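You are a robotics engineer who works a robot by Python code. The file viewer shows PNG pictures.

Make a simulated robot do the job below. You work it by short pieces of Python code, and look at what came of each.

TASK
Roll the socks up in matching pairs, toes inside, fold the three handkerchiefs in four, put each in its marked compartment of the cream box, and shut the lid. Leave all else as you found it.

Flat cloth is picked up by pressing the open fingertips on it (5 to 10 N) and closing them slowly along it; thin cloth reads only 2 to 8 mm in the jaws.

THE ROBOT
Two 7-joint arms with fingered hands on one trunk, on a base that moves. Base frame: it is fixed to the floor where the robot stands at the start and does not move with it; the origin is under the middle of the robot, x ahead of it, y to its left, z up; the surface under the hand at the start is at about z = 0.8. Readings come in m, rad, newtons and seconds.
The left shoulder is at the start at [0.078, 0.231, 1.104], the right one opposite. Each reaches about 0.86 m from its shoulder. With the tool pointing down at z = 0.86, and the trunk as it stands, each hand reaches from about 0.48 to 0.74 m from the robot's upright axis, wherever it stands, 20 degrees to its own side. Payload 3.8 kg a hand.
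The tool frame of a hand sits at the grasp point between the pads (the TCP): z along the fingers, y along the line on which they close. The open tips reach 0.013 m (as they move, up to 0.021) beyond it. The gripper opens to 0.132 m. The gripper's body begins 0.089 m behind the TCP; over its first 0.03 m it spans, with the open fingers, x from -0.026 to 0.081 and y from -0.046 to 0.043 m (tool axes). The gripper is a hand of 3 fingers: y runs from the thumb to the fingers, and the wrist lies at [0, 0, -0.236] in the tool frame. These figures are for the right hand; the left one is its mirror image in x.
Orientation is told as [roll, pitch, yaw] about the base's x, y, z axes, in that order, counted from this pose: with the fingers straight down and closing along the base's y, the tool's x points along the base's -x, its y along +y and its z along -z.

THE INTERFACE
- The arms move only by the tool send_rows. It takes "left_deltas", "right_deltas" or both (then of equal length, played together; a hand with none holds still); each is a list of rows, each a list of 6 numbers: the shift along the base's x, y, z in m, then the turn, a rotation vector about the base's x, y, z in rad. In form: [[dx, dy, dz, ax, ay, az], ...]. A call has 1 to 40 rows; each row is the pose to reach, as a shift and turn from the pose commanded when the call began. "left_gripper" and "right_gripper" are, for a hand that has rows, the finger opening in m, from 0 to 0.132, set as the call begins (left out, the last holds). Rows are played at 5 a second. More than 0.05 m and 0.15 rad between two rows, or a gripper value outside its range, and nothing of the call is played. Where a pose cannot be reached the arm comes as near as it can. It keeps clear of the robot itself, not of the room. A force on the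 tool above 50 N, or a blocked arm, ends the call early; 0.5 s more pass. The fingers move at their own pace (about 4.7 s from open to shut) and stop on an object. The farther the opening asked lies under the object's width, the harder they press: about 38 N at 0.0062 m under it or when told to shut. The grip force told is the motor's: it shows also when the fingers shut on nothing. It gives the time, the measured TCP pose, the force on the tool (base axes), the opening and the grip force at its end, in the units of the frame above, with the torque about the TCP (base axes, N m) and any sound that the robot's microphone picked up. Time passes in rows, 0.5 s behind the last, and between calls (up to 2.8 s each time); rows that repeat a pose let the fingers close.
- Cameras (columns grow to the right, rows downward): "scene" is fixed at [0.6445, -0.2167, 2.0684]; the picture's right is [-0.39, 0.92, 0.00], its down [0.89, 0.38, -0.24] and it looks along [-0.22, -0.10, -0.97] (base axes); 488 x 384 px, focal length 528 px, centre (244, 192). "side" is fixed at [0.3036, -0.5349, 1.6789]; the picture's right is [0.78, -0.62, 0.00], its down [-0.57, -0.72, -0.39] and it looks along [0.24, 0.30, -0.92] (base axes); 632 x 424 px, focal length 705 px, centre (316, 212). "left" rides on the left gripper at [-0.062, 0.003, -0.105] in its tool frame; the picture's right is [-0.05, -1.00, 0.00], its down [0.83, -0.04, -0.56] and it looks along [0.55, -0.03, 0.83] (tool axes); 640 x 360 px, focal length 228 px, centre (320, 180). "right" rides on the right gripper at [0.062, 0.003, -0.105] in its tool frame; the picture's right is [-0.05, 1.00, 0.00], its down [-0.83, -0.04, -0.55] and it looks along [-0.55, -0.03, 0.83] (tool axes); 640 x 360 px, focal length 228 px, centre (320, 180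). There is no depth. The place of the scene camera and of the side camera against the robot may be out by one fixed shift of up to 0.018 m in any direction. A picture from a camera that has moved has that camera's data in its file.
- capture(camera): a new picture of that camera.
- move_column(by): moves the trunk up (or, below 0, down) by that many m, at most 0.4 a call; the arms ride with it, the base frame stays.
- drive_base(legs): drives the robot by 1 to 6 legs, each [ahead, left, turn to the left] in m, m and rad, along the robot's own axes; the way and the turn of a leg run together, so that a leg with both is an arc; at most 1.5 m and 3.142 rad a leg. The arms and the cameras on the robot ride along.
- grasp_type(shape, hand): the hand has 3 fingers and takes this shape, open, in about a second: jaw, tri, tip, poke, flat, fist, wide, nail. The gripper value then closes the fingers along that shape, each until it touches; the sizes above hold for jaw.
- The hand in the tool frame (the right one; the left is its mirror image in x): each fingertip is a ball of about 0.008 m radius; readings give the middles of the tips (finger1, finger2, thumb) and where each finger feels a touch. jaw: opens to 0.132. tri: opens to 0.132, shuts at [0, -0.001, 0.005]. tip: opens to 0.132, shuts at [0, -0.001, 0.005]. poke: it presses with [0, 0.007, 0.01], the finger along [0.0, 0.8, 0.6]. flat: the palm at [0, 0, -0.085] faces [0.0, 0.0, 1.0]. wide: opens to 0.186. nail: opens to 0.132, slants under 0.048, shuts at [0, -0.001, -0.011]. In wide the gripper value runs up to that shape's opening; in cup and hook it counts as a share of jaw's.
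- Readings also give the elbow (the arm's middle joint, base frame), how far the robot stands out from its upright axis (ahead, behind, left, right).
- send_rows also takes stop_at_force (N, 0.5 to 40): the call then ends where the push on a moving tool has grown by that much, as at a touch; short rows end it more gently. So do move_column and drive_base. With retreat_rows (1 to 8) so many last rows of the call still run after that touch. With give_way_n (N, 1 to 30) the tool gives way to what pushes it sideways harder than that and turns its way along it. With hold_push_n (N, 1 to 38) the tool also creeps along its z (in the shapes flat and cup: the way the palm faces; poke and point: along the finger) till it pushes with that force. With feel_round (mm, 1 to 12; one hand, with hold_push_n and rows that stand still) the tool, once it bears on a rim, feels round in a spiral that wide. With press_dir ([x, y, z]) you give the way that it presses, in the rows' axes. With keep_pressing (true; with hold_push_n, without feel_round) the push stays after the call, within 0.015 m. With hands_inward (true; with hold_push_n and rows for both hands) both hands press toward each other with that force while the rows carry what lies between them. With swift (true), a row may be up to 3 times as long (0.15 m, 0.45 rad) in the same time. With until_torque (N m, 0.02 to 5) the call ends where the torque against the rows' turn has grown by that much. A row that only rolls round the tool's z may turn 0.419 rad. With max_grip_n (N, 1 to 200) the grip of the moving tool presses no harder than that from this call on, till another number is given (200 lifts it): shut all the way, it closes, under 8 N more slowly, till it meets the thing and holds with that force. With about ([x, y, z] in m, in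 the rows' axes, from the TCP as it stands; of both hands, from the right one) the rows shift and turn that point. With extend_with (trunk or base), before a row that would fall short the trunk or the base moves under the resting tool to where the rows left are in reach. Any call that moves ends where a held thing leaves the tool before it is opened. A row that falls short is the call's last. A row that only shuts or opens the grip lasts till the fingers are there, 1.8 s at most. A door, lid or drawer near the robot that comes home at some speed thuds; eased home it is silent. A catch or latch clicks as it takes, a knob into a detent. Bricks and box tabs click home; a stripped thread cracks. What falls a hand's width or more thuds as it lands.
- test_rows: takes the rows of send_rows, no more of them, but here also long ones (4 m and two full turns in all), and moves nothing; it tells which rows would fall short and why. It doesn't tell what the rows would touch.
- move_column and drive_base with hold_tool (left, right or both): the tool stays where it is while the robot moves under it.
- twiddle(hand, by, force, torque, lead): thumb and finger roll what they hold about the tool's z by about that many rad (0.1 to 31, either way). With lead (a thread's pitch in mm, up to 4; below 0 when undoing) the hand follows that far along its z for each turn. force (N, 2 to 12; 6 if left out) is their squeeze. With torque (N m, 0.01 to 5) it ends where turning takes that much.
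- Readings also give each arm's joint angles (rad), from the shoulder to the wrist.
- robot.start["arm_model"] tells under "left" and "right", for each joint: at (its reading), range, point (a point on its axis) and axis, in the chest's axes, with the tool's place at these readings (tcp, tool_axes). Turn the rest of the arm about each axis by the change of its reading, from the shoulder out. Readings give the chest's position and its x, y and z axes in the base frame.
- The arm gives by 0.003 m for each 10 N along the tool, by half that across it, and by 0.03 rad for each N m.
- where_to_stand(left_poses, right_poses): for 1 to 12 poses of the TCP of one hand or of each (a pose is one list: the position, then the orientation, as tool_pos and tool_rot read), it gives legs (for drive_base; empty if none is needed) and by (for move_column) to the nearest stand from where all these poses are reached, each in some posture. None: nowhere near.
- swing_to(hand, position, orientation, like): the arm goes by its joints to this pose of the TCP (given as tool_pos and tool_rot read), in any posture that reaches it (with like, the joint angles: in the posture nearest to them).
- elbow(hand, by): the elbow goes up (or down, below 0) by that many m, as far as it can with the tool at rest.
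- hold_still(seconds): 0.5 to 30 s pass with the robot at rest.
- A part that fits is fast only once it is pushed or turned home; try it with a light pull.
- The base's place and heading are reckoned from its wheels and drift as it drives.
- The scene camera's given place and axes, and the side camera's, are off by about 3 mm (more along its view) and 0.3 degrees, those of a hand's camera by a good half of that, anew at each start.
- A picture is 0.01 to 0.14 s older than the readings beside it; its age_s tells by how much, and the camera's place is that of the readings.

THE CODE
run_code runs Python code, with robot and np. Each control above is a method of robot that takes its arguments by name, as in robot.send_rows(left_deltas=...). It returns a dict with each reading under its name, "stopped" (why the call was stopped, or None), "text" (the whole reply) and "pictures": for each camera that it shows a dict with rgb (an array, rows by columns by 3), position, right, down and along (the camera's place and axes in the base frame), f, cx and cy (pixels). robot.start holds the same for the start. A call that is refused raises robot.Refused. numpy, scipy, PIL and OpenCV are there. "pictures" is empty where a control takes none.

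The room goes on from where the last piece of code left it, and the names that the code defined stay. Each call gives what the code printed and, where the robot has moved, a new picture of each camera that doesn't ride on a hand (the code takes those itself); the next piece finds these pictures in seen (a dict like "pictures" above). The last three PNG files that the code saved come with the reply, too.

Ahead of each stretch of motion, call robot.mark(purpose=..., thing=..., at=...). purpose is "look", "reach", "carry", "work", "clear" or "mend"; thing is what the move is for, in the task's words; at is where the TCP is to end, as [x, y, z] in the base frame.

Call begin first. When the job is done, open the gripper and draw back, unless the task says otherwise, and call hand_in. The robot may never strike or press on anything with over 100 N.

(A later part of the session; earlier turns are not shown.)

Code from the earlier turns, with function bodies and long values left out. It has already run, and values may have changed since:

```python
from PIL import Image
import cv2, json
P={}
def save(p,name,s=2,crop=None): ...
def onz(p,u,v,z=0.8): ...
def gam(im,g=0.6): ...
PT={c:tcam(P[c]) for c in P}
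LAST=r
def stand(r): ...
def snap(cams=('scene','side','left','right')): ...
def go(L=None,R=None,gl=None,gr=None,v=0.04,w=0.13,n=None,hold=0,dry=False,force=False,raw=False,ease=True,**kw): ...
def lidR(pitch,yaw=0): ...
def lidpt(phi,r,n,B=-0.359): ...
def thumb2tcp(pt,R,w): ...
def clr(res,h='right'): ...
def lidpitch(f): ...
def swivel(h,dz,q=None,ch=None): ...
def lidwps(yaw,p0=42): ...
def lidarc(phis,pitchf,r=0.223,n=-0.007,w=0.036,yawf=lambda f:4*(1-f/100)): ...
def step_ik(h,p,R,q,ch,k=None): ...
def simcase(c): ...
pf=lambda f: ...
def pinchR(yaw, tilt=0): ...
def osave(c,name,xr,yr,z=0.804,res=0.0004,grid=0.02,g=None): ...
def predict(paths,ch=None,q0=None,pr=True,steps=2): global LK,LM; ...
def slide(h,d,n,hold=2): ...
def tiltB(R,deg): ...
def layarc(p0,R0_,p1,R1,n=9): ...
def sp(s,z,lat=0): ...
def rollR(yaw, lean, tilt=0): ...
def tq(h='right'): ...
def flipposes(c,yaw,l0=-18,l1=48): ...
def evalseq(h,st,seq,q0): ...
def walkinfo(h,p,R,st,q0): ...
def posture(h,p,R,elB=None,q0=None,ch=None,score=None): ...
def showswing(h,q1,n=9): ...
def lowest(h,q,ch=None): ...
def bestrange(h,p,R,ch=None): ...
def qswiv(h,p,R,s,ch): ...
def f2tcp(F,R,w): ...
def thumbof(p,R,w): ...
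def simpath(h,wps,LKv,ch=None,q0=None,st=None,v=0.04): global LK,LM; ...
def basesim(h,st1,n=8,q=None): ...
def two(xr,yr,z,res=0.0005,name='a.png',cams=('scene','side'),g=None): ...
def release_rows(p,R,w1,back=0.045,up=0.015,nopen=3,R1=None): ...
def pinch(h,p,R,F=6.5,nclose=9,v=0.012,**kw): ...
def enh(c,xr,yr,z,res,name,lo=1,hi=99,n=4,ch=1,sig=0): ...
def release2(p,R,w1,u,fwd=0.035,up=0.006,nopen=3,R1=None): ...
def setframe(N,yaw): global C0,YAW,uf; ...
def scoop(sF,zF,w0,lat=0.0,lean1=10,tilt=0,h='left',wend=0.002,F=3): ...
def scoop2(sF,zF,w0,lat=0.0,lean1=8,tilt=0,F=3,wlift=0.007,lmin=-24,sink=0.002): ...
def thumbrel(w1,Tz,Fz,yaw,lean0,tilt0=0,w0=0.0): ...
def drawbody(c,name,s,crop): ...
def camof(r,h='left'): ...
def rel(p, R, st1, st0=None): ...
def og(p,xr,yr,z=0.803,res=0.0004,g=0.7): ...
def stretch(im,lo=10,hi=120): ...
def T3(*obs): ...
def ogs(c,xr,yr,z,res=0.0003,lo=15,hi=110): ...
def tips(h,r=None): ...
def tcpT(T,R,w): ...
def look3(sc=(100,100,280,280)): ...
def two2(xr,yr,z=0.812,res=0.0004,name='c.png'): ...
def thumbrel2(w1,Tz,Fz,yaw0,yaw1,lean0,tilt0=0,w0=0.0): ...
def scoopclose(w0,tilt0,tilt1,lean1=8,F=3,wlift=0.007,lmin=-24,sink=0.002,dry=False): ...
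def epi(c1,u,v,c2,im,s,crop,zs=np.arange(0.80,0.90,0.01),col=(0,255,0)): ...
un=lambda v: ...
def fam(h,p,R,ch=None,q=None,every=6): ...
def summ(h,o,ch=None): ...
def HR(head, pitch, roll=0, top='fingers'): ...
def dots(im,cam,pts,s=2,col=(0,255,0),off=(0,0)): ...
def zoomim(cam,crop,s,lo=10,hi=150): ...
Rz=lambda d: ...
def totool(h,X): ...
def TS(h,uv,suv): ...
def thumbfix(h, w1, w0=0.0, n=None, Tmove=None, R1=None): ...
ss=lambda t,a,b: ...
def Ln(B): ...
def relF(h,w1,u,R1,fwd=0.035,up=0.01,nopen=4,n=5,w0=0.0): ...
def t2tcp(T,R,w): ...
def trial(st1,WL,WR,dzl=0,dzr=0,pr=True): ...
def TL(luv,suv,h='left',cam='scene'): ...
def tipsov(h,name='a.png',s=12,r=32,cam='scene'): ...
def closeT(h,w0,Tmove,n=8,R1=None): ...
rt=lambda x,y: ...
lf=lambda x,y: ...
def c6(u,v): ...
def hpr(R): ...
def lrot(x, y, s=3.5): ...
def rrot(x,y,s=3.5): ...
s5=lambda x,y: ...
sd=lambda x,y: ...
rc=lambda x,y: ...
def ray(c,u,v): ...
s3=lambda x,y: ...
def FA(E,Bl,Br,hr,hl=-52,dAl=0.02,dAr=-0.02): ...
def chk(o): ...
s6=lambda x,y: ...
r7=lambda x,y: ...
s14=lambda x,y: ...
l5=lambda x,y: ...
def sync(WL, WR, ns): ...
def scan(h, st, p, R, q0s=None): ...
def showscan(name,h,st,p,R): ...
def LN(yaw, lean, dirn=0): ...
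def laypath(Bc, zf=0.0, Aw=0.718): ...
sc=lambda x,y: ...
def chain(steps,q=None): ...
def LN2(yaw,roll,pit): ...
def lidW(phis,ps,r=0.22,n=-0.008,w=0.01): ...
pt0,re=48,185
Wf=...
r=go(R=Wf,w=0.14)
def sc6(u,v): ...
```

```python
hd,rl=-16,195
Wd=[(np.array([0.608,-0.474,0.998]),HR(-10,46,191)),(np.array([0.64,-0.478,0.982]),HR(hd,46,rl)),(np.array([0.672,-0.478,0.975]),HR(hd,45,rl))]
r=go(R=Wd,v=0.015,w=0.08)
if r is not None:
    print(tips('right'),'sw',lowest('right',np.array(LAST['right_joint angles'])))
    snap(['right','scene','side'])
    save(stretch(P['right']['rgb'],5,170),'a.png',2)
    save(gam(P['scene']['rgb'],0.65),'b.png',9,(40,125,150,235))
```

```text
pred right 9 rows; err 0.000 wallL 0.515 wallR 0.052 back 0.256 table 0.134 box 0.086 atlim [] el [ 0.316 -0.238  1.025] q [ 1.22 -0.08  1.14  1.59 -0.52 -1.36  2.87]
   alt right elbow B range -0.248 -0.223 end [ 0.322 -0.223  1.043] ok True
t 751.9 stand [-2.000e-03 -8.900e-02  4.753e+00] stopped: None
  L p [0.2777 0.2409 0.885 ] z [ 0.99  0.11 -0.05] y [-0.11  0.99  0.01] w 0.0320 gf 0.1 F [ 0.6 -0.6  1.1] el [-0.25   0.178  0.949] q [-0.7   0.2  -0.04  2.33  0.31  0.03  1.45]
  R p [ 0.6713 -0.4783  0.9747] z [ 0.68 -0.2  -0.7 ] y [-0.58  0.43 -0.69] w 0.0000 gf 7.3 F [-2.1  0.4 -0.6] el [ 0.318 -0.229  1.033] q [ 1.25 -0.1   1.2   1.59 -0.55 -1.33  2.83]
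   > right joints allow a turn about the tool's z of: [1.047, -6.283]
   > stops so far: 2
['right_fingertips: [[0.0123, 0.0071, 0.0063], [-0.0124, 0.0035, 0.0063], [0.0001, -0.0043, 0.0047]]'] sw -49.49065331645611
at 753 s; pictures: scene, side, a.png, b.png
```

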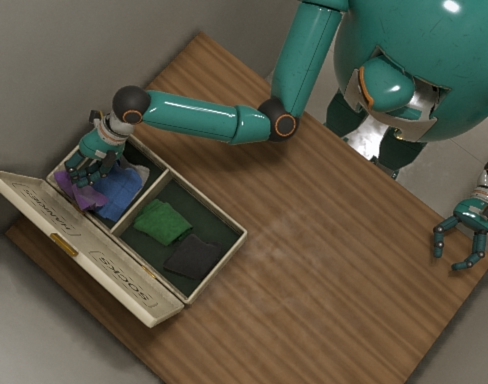

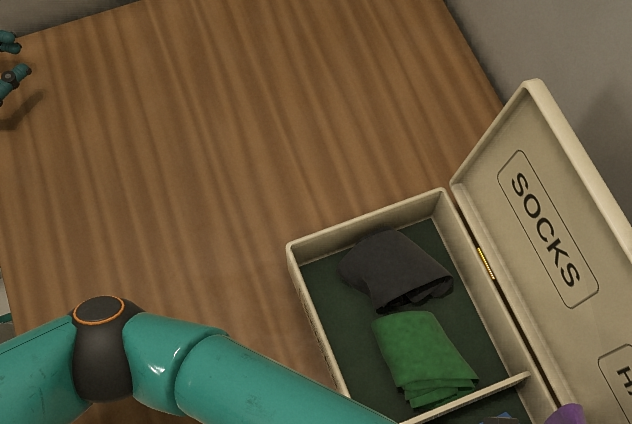

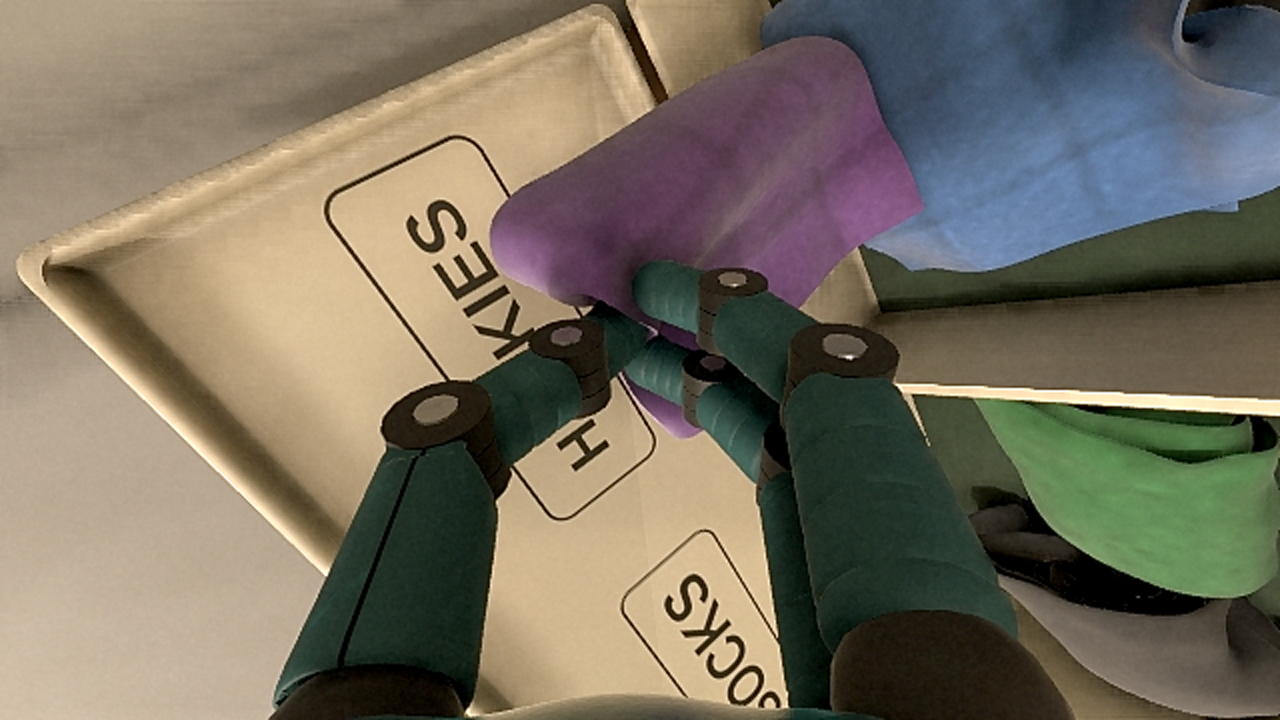

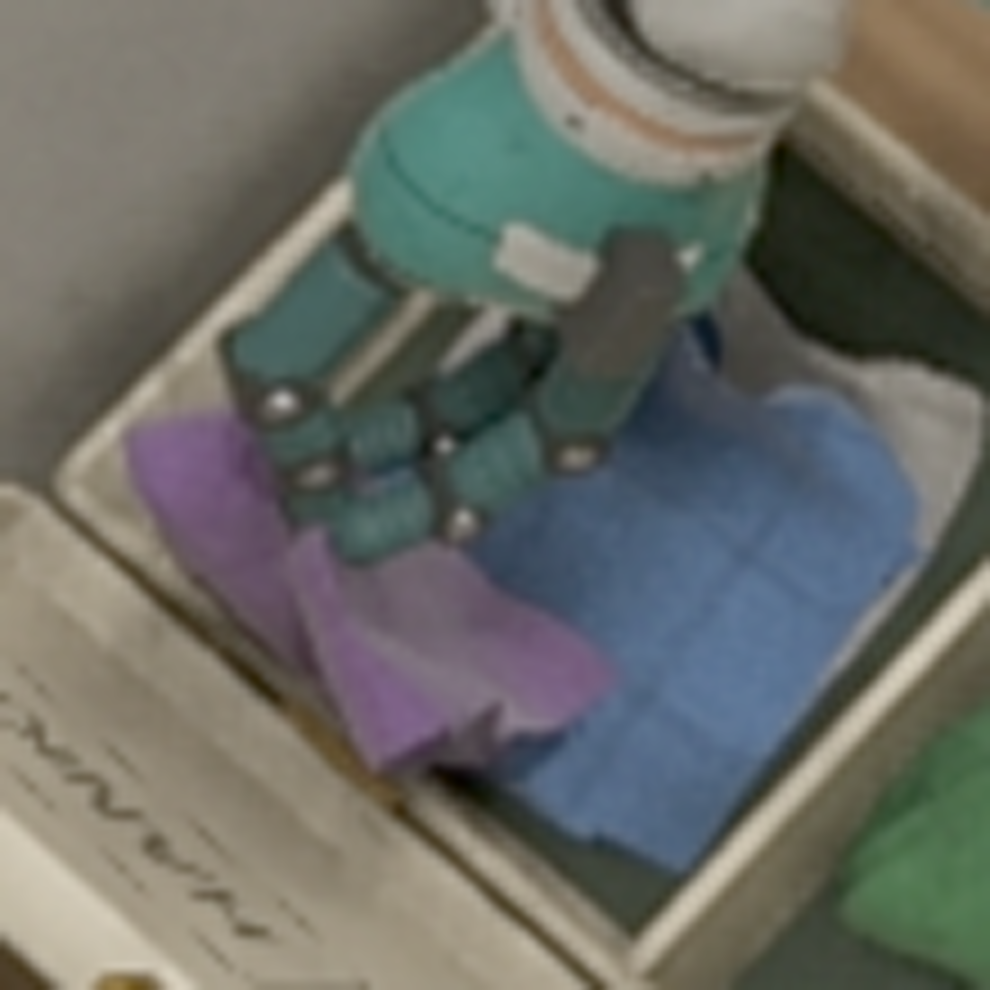

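```python
def sc9(u,v): return (40+u/9,125+v/9)
print('bottom L',T3(('scene',)+sc9(615,678),('right',921/2,208/2)))
print('crest L',T3(('scene',)+sc9(378,768),('right',682/2,437/2),('side',575,404)))
for nm,c,px,zs in [('crest R','scene',sc9(125,432),(0.97,0.985,1.0)),('crest L','scene',sc9(378,768),(0.94,0.96)),('L inner','scene',sc9(497,708),(0.86,0.90,0.94)),('bot mid','scene',sc9(470,565),(0.83,0.845)),
  ('bot R','right',(825/2,38/2),(0.83,0.845)),('bot R2','right',(865/2,70/2),(0.83,0.845)),('bot mid','right',(885/2,135/2),(0.83,0.845)),('bot L','right',(921/2,208/2),(0.83,0.845))]:
    print(nm,c,[np.round(onz(PT[c],px[0],px[1],z),3).tolist() for z in zs])
save(gam(P['right']['rgb'],0.55),'a.png',4,(230,0,500,230))
Image.fromarray(ogs('scene',(0.50,0.78),(-0.60,-0.36),0.835,0.0004,10,150)).save('b.png')
```

```text
bottom L (array([ 0.6663, -0.4507,  0.8324]), [array([ 2.3, -0.5]), array([-7.1, -1.3])])
crest L (array([ 0.7185, -0.4286,  0.9606]), [array([4.6, 0.6]), array([-12.4,  -5.5]), array([-1.6,  0.4])])
crest R scene [[0.704, -0.538, 0.97], [0.703, -0.531, 0.985], [0.703, -0.524, 1.0]]
crest L scene [[0.725, -0.445, 0.94], [0.724, -0.437, 0.96]]
L inner scene [[0.696, -0.462, 0.86], [0.696, -0.448, 0.9], [0.695, -0.433, 0.94]]
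bot mid scene [[0.673, -0.506, 0.83], [0.673, -0.501, 0.845]]
bot R right [[0.677, -0.524, 0.83], [0.67, -0.523, 0.845]]
bot R2 right [[0.667, -0.506, 0.83], [0.66, -0.507, 0.845]]
bot mid right [[0.667, -0.481, 0.83], [0.66, -0.483, 0.845]]
bot L right [[0.663, -0.447, 0.83], [0.656, -0.452, 0.845]]
at 753 s; pictures: a.png, b.png
```

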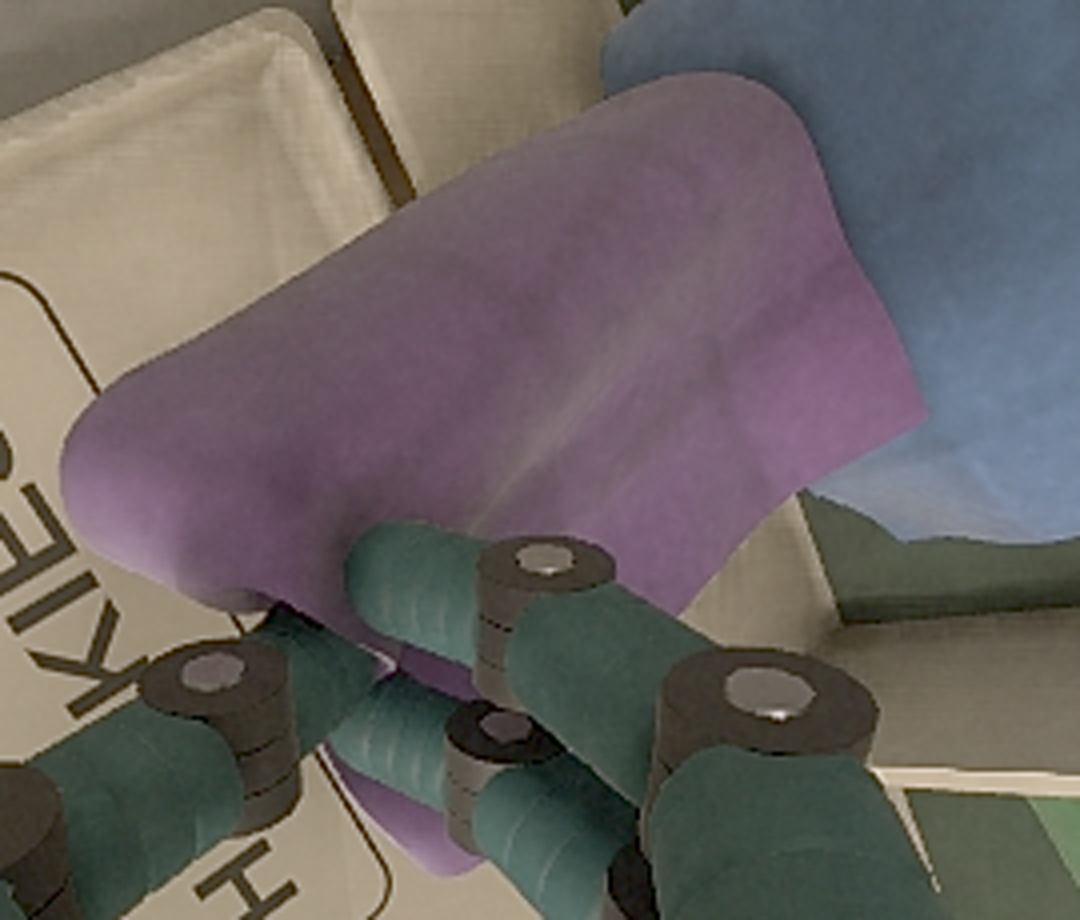

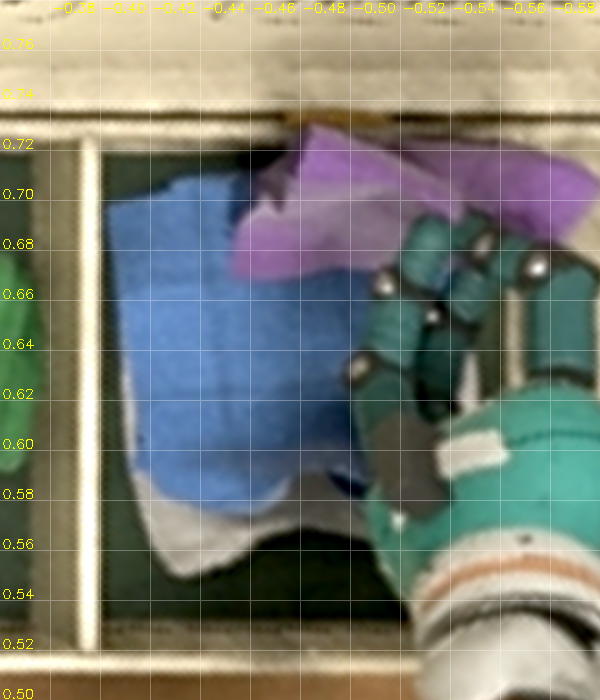

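```python
We=[(np.array([0.680,-0.462,0.972]),HR(-16,45,192)),(np.array([0.678,-0.452,0.960]),HR(-16,45,190)),(np.array([0.64,-0.455,0.950]),HR(-15,43,189)),(np.array([0.602,-0.462,0.928]),HR(-14,39,189)),(np.array([0.584,-0.467,0.905]),HR(-12,34,189))]
r=go(R=We,v=0.014,w=0.08)
if r is not None:
    print(tips('right'),'sw',lowest('right',np.array(LAST['right_joint angles'])))
    snap(['right','scene','side'])
    save(stretch(P['right']['rgb'],5,170),'a.png',2)
    save(gam(P['scene']['rgb'],0.65),'b.png',9,(40,125,150,235))
    Image.fromarray(ogs('scene',(0.50,0.78),(-0.60,-0.36),0.835,0.0004,10,150)).save('c.png')
```

```text
pred right 12 rows; err 0.000 wallL 0.498 wallR 0.068 back 0.248 table 0.121 box 0.061 atlim [] el [ 0.286 -0.218  0.993] q [ 1.12 -0.19  1.21  1.8  -0.53 -1.56  2.59]
   alt right elbow B range -0.223 -0.2 end [ 0.284 -0.221  0.989] ok True
t 755.6 stand [-2.000e-03 -8.900e-02  4.753e+00] stopped: None
  L p [0.2778 0.2409 0.8851] z [ 0.99  0.11 -0.05] y [-0.11  0.99  0.01] w 0.0320 gf 0.0 F [ 0.6 -0.5  0.9] el [-0.25   0.178  0.949] q [-0.7   0.2  -0.04  2.33  0.31  0.03  1.45]
  R p [ 0.5844 -0.4668  0.9049] z [ 0.55 -0.11 -0.83] y [-0.77  0.33 -0.55] w 0.0000 gf 6.9 F [-1.5  0.4 -0.4] el [ 0.287 -0.217  0.995] q [ 1.13 -0.19  1.22  1.8  -0.53 -1.56  2.59]
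   > right joints allow a turn about the tool's z of: [1.222, -6.283]
   > stops so far: 2
['right_fingertips: [[0.0123, 0.0071, 0.0063], [-0.0124, 0.0035, 0.0063], [0.0001, -0.0043, 0.0047]]'] sw -48.93647073677555
at 756 s; pictures: scene, side, a.png, b.png, c.png
```

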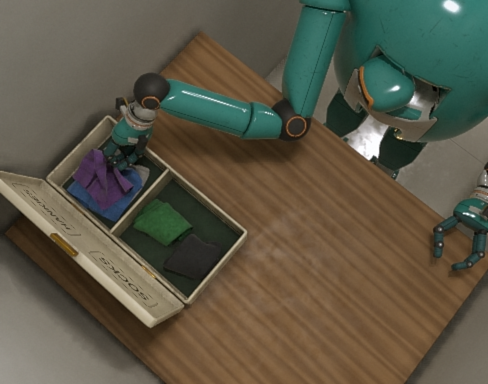

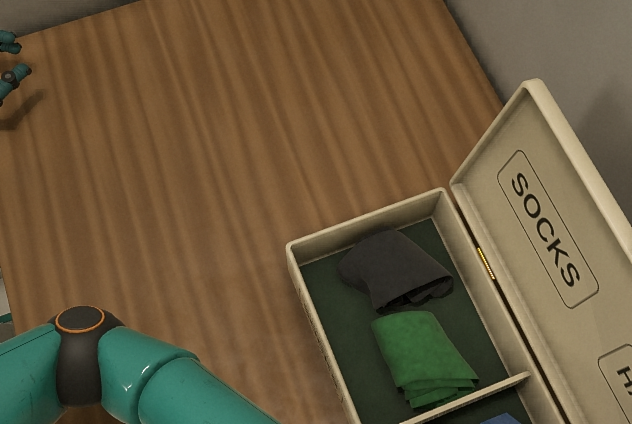

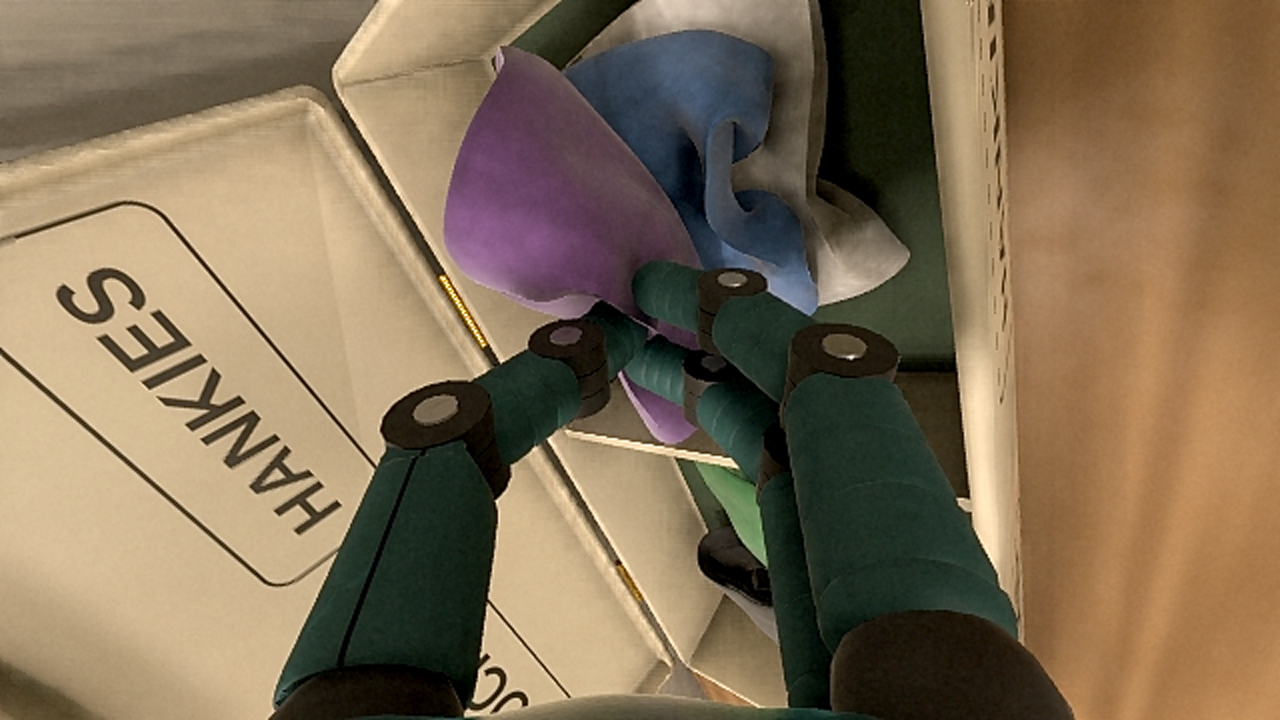

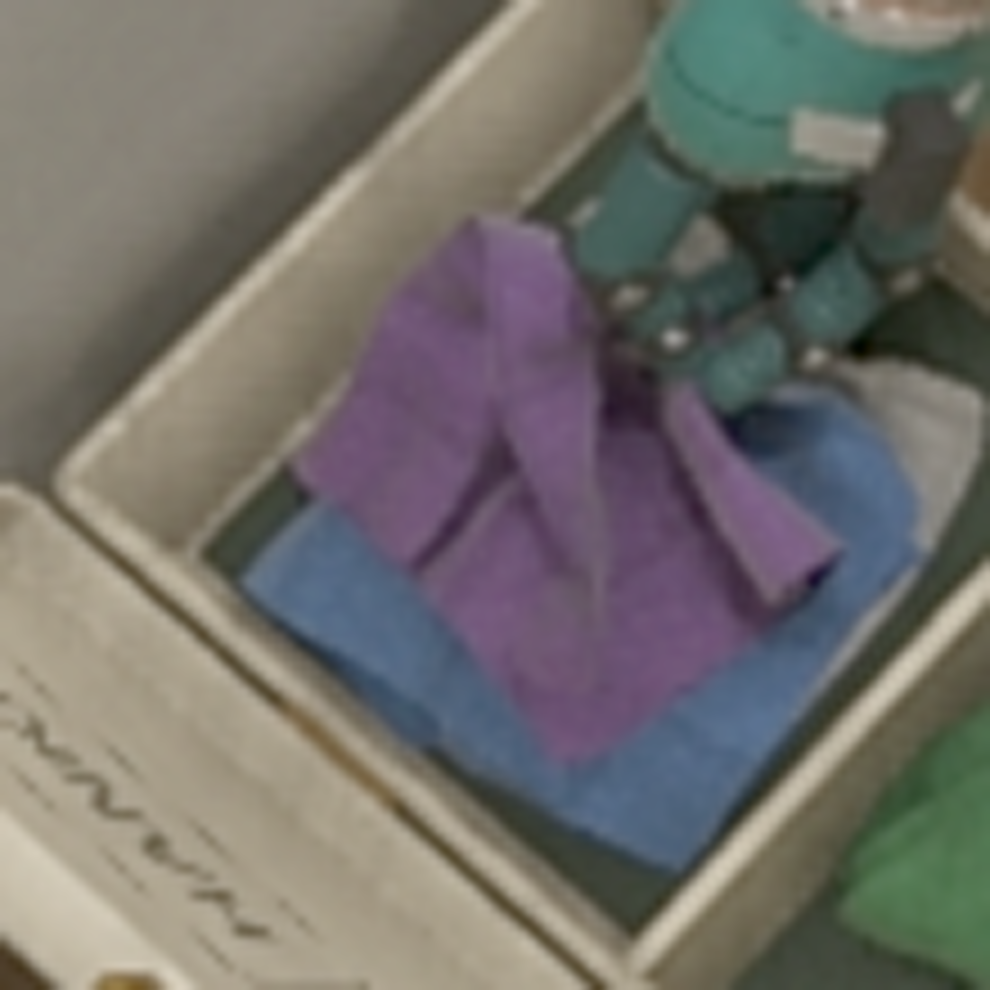

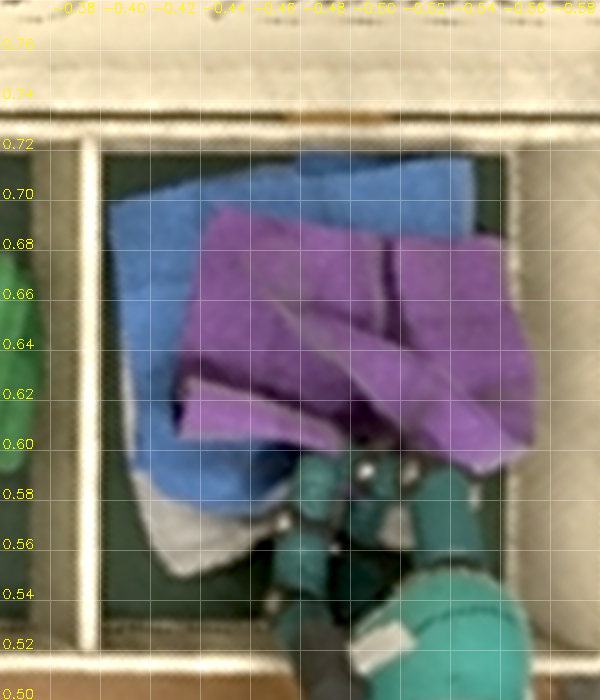

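```python
ims=[robot.capture(camera='scene')['pictures']['scene']['rgb'].astype(float) for _ in range(8)]
avg=np.mean(ims,0)
g_=avg[135:220,62:145]
lum=g_@np.array([0.45,0.1,0.45])
v_=np.clip((lum-25)/(115-25),0,1)
Image.fromarray(cv2.resize((v_*255).astype(np.uint8),None,fx=12,fy=12,interpolation=cv2.INTER_LANCZOS4)).save('a.png')
Image.fromarray(cv2.resize(np.clip(g_*2.0,0,255).astype(np.uint8),None,fx=12,fy=12,interpolation=cv2.INTER_LANCZOS4)).save('b.png')
save(gam(P['right']['rgb'],0.55),'c.png',4,(200,0,470,240))
```

```text
at 756 s; pictures: a.png, b.png, c.png
```

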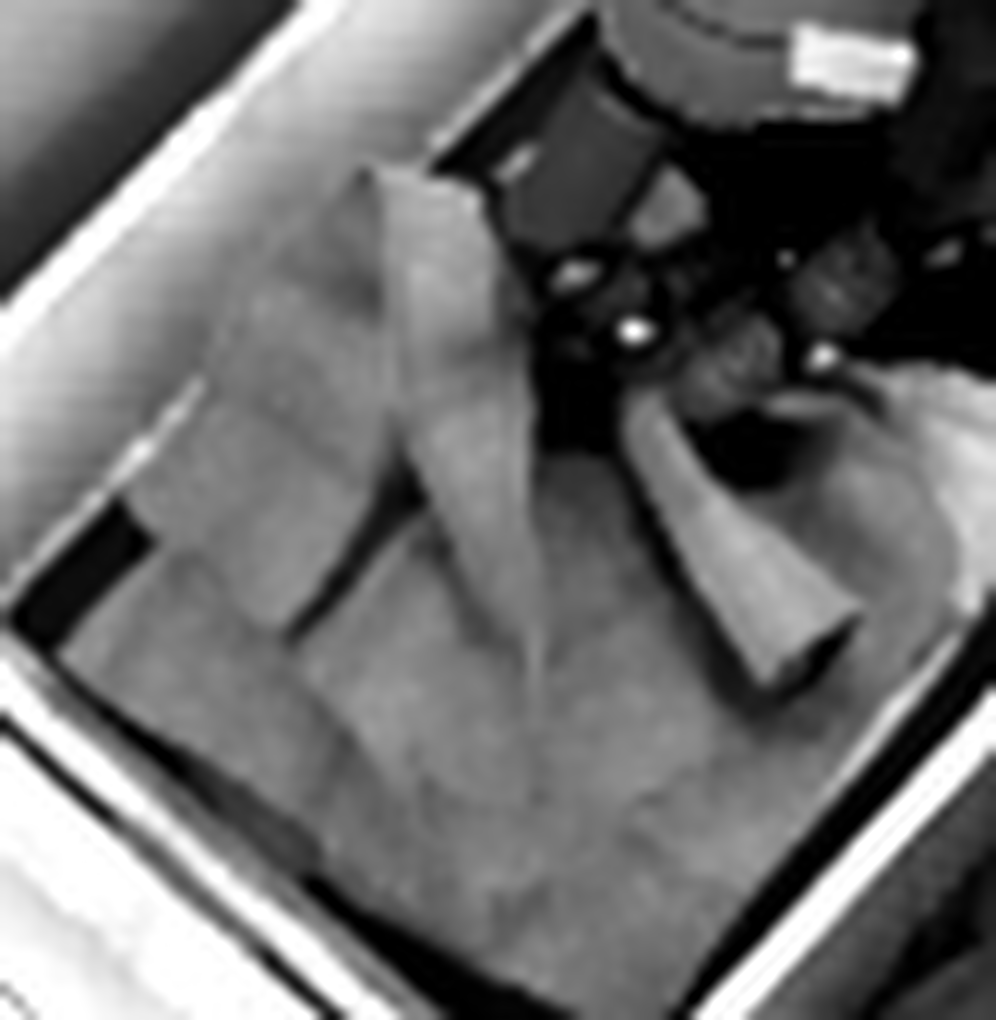

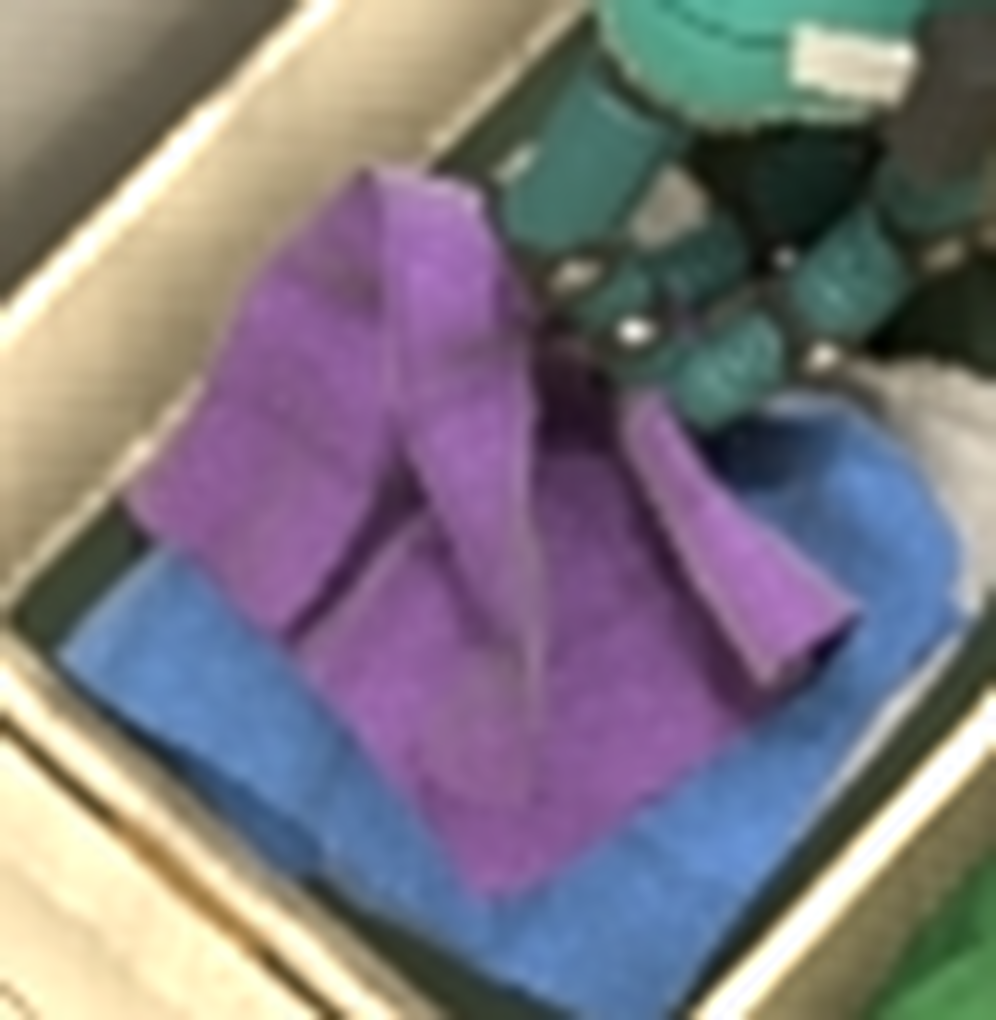

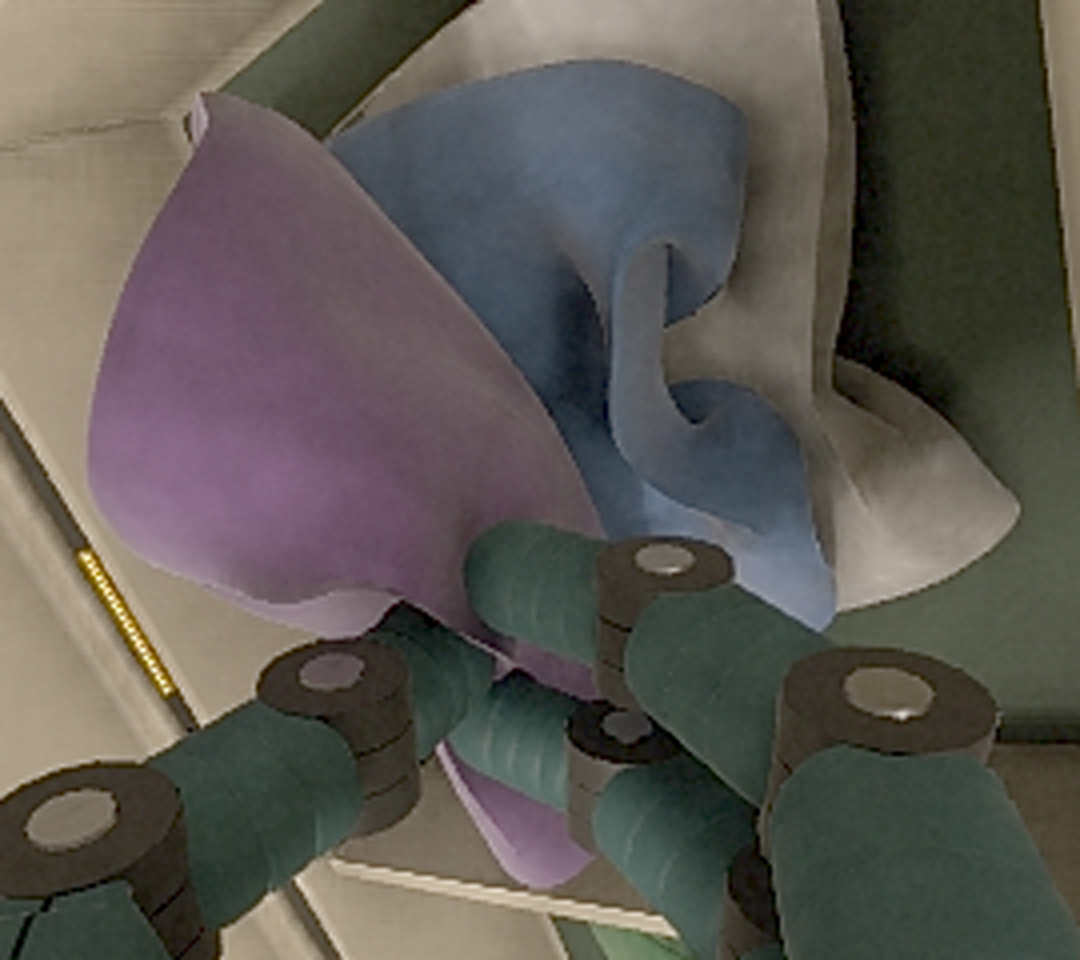

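```python
def fingerpts(p,R,w):
    # rough outline of the finger links (centres, radius)
    out=[]
    for sgn,xs in ((1,(0.012,-0.012)),(-1,(0.0,))):
        pl=np.array([[w/2+0.006,0.005],[w/2*0.9+0.021,-0.013],[0.036+w*0.42 if w<0.05 else 0.057+(w-0.05)*0.18,-0.05],[0.025,-0.095]])
        for x in xs:
            for a,b in zip(pl[:-1],pl[1:]):
                for t in np.linspace(0,1,6): out.append(p+R@np.array([x,sgn*(a[0]+(b[0]-a[0])*t),a[1]+(b[1]-a[1])*t]))
    return np.array(out)
def wallclr(p,R,w):
    X=fingerpts(np.array(p),R,w);res={}
    for nm,lo,hi in [('near',[0.512,-0.58,0.8],[0.520,-0.14,0.886]),('far',[0.714,-0.58,0.8],[0.724,-0.14,0.886]),('right',[0.512,-0.578,0.8],[0.724,-0.568,0.886]),('div',[0.512,-0.379,0.8],[0.724,-0.371,0.886])]:
        res[nm]=round(float(np.linalg.norm(np.maximum(0,np.maximum(np.array(lo)-X,X-np.array(hi))),axis=1).min()-0.010),3)
    return res
Re=HR(-12,23,197);Ke=np.array([0.589,-0.468,0.868])
print(wallclr(Ke,Re,0.0))
r=go(R=[(np.array([0.586,-0.4675,0.886]),HR(-12,28,194)),(Ke,Re)],v=0.012,w=0.07,stop_at_force=3)
if r is not None:
    print(tips('right'),'sw',lowest('right',np.array(LAST['right_joint angles'])))
    snap(['right','scene','side'])
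    save(stretch(P['right']['rgb'],5,170),'a.png',2)
    save(gam(P['scene']['rgb'],0.65),'b.png',9,(40,125,150,235))
```

```text
{'near': 0.01, 'far': 0.103, 'right': 0.081, 'div': 0.05}
 pred right 5 rows; err 0.000 wallL 0.508 wallR 0.067 back 0.306 table 0.120 box 0.034 atlim [] el [ 0.304 -0.235  1.008] q [ 1.17 -0.11  1.26  1.58 -0.66 -1.58  2.78]
t 757.6 stand [-2.000e-03 -8.900e-02  4.753e+00] stopped: None
  L p [0.2778 0.2409 0.8851] z [ 0.99  0.11 -0.05] y [-0.11  0.99  0.01] w 0.0320 gf 0.1 F [ 0.6 -0.6  1. ] el [-0.25   0.178  0.949] q [-0.7   0.2  -0.04  2.33  0.31  0.03  1.45]
  R p [ 0.5887 -0.4682  0.8681] z [ 0.38 -0.08 -0.92] y [-0.8   0.46 -0.37] w 0.0000 gf 7.1 F [-1.4  0.2 -0.2] el [ 0.305 -0.236  1.009] q [ 1.17 -0.11  1.26  1.58 -0.67 -1.58  2.77]
   > right joints allow a turn about the tool's z of: [0.524, -6.283]
   > stops so far: 2
['right_fingertips: [[0.0123, 0.0071, 0.0063], [-0.0117, 0.0026, 0.0062], [0.0001, -0.0043, 0.0047]]'] sw -50.5857120812742
at 758 s; pictures: scene, side, a.png, b.png
```

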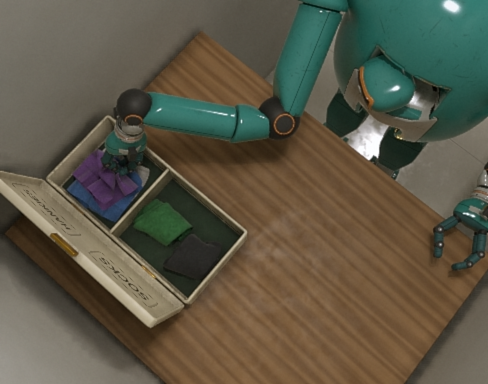

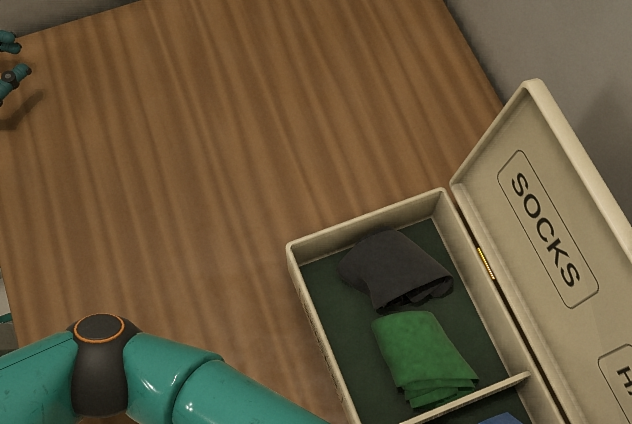

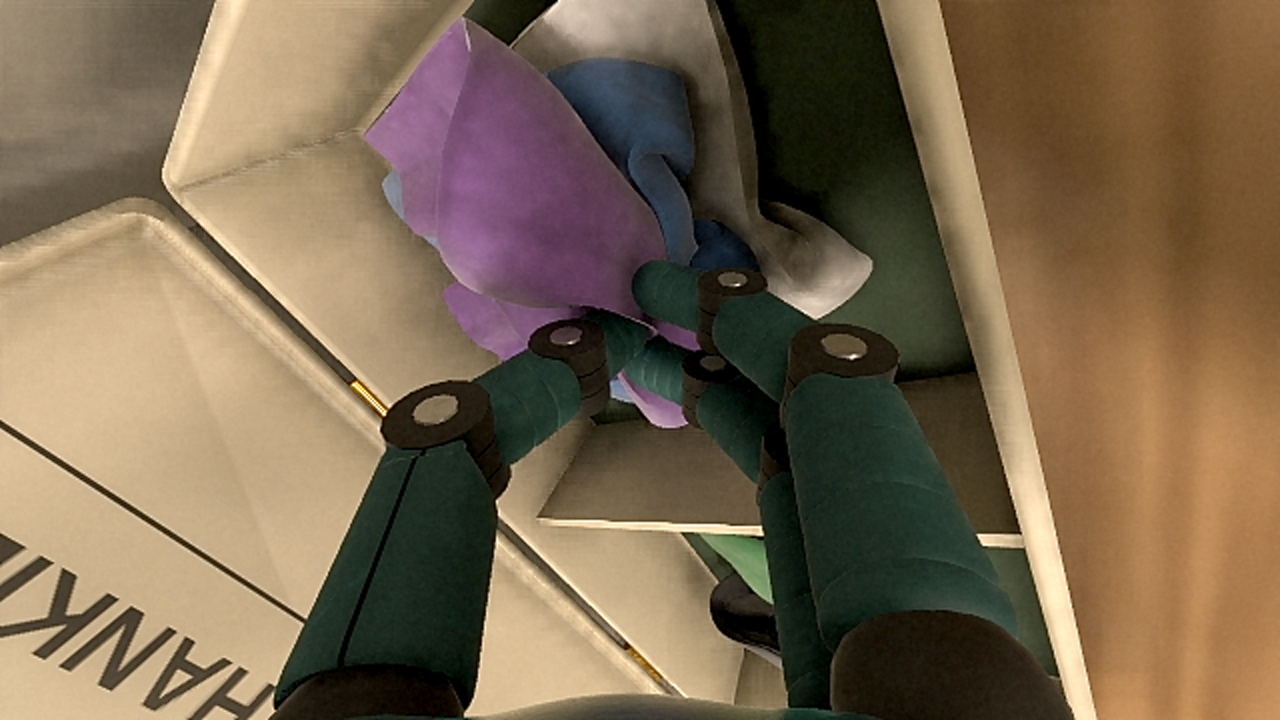

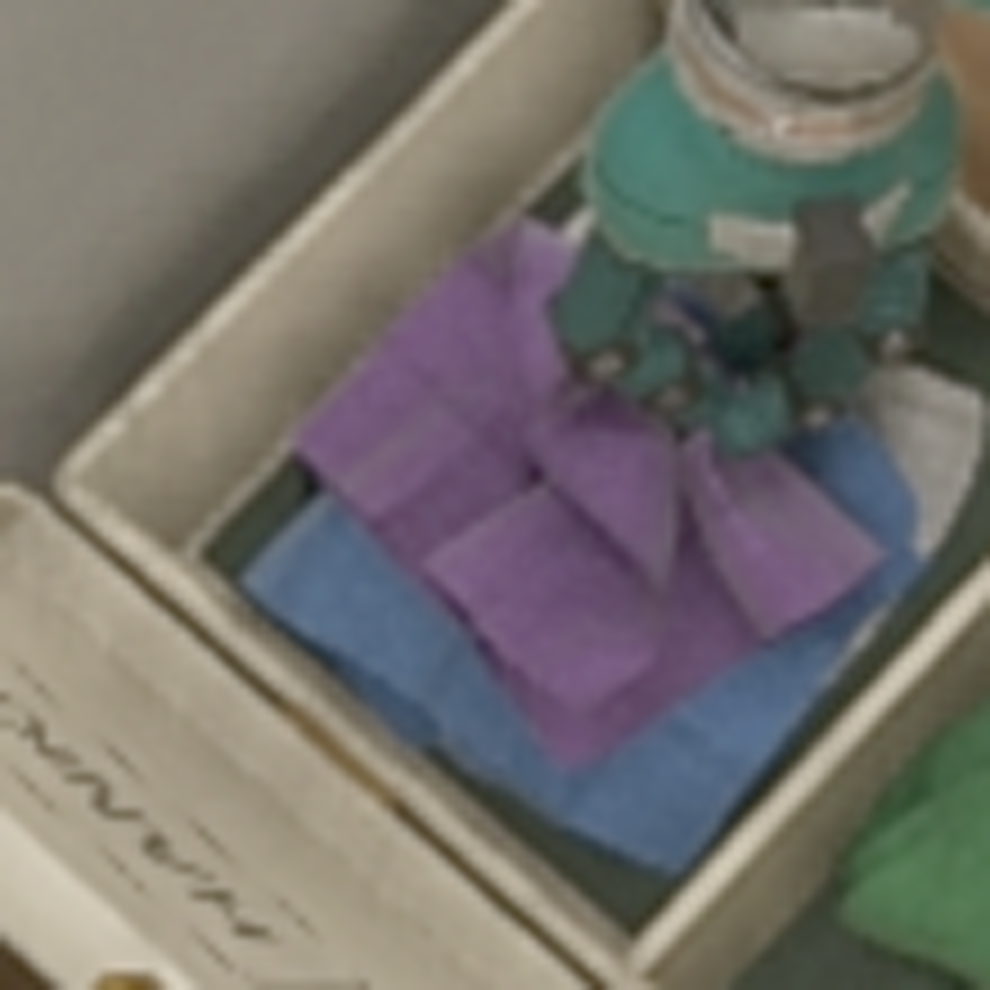

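```python
Re=HR(-12,37,197);Ke=np.array([0.556,-0.474,0.888])
for K_,R_ in [(Ke,Re),(np.array([0.574,-0.471,0.882]),HR(-12,30,197))]: print(wallclr(K_,R_,0.0))
Ke=np.array([0.556,-0.474,0.891]);print(wallclr(Ke,Re,0.0))
r=go(R=[(np.array([0.575,-0.471,0.884]),HR(-12,30,197)),(Ke,Re)],v=0.012,w=0.07,stop_at_force=3)
if r is not None:
    print(tips('right'),'sw',lowest('right',np.array(LAST['right_joint angles'])))
    snap(['right','scene','side'])
    save(stretch(P['right']['rgb'],5,170),'a.png',2)
    save(gam(P['scene']['rgb'],0.65),'b.png',9,(40,125,150,235))
    Image.fromarray(ogs('scene',(0.50,0.78),(-0.60,-0.36),0.835,0.0004,10,130)).save('c.png')
```

```text
{'near': -0.007, 'far': 0.141, 'right': 0.075, 'div': 0.057}
{'near': 0.004, 'far': 0.122, 'right': 0.079, 'div': 0.054}
{'near': -0.004, 'far': 0.141, 'right': 0.075, 'div': 0.058}
 pred right 5 rows; err 0.000 wallL 0.493 wallR 0.065 back 0.311 table 0.111 box 0.038 atlim [] el [ 0.27  -0.203  0.983] q [ 1.09 -0.26  1.29  1.93 -0.46 -1.53  2.63]
t 760.1 stand [-2.000e-03 -8.900e-02  4.753e+00] stopped: None
  L p [0.2777 0.241  0.8851] z [ 0.99  0.11 -0.05] y [-0.11  0.99  0.01] w 0.0320 gf 0.1 F [ 0.5 -0.4  0.9] el [-0.25   0.178  0.949] q [-0.7   0.2  -0.04  2.33  0.31  0.03  1.45]
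  R p [ 0.5554 -0.4742  0.891 ] z [ 0.59 -0.12 -0.8 ] y [-0.69  0.45 -0.57] w 0.0000 gf 6.8 F [-1.6  0.5 -0.7] el [ 0.271 -0.202  0.984] q [ 1.09 -0.26  1.29  1.93 -0.46 -1.53  2.62]
   > right joints allow a turn about the tool's z of: [1.222, -6.283]
   > stops so far: 2
['right_fingertips: [[0.0123, 0.0071, 0.0063], [-0.0117, 0.0026, 0.0062], [0.0001, -0.0043, 0.0047]]'] sw -51.26194279653424
at 760 s; pictures: scene, side, a.png, b.png, c.png
```

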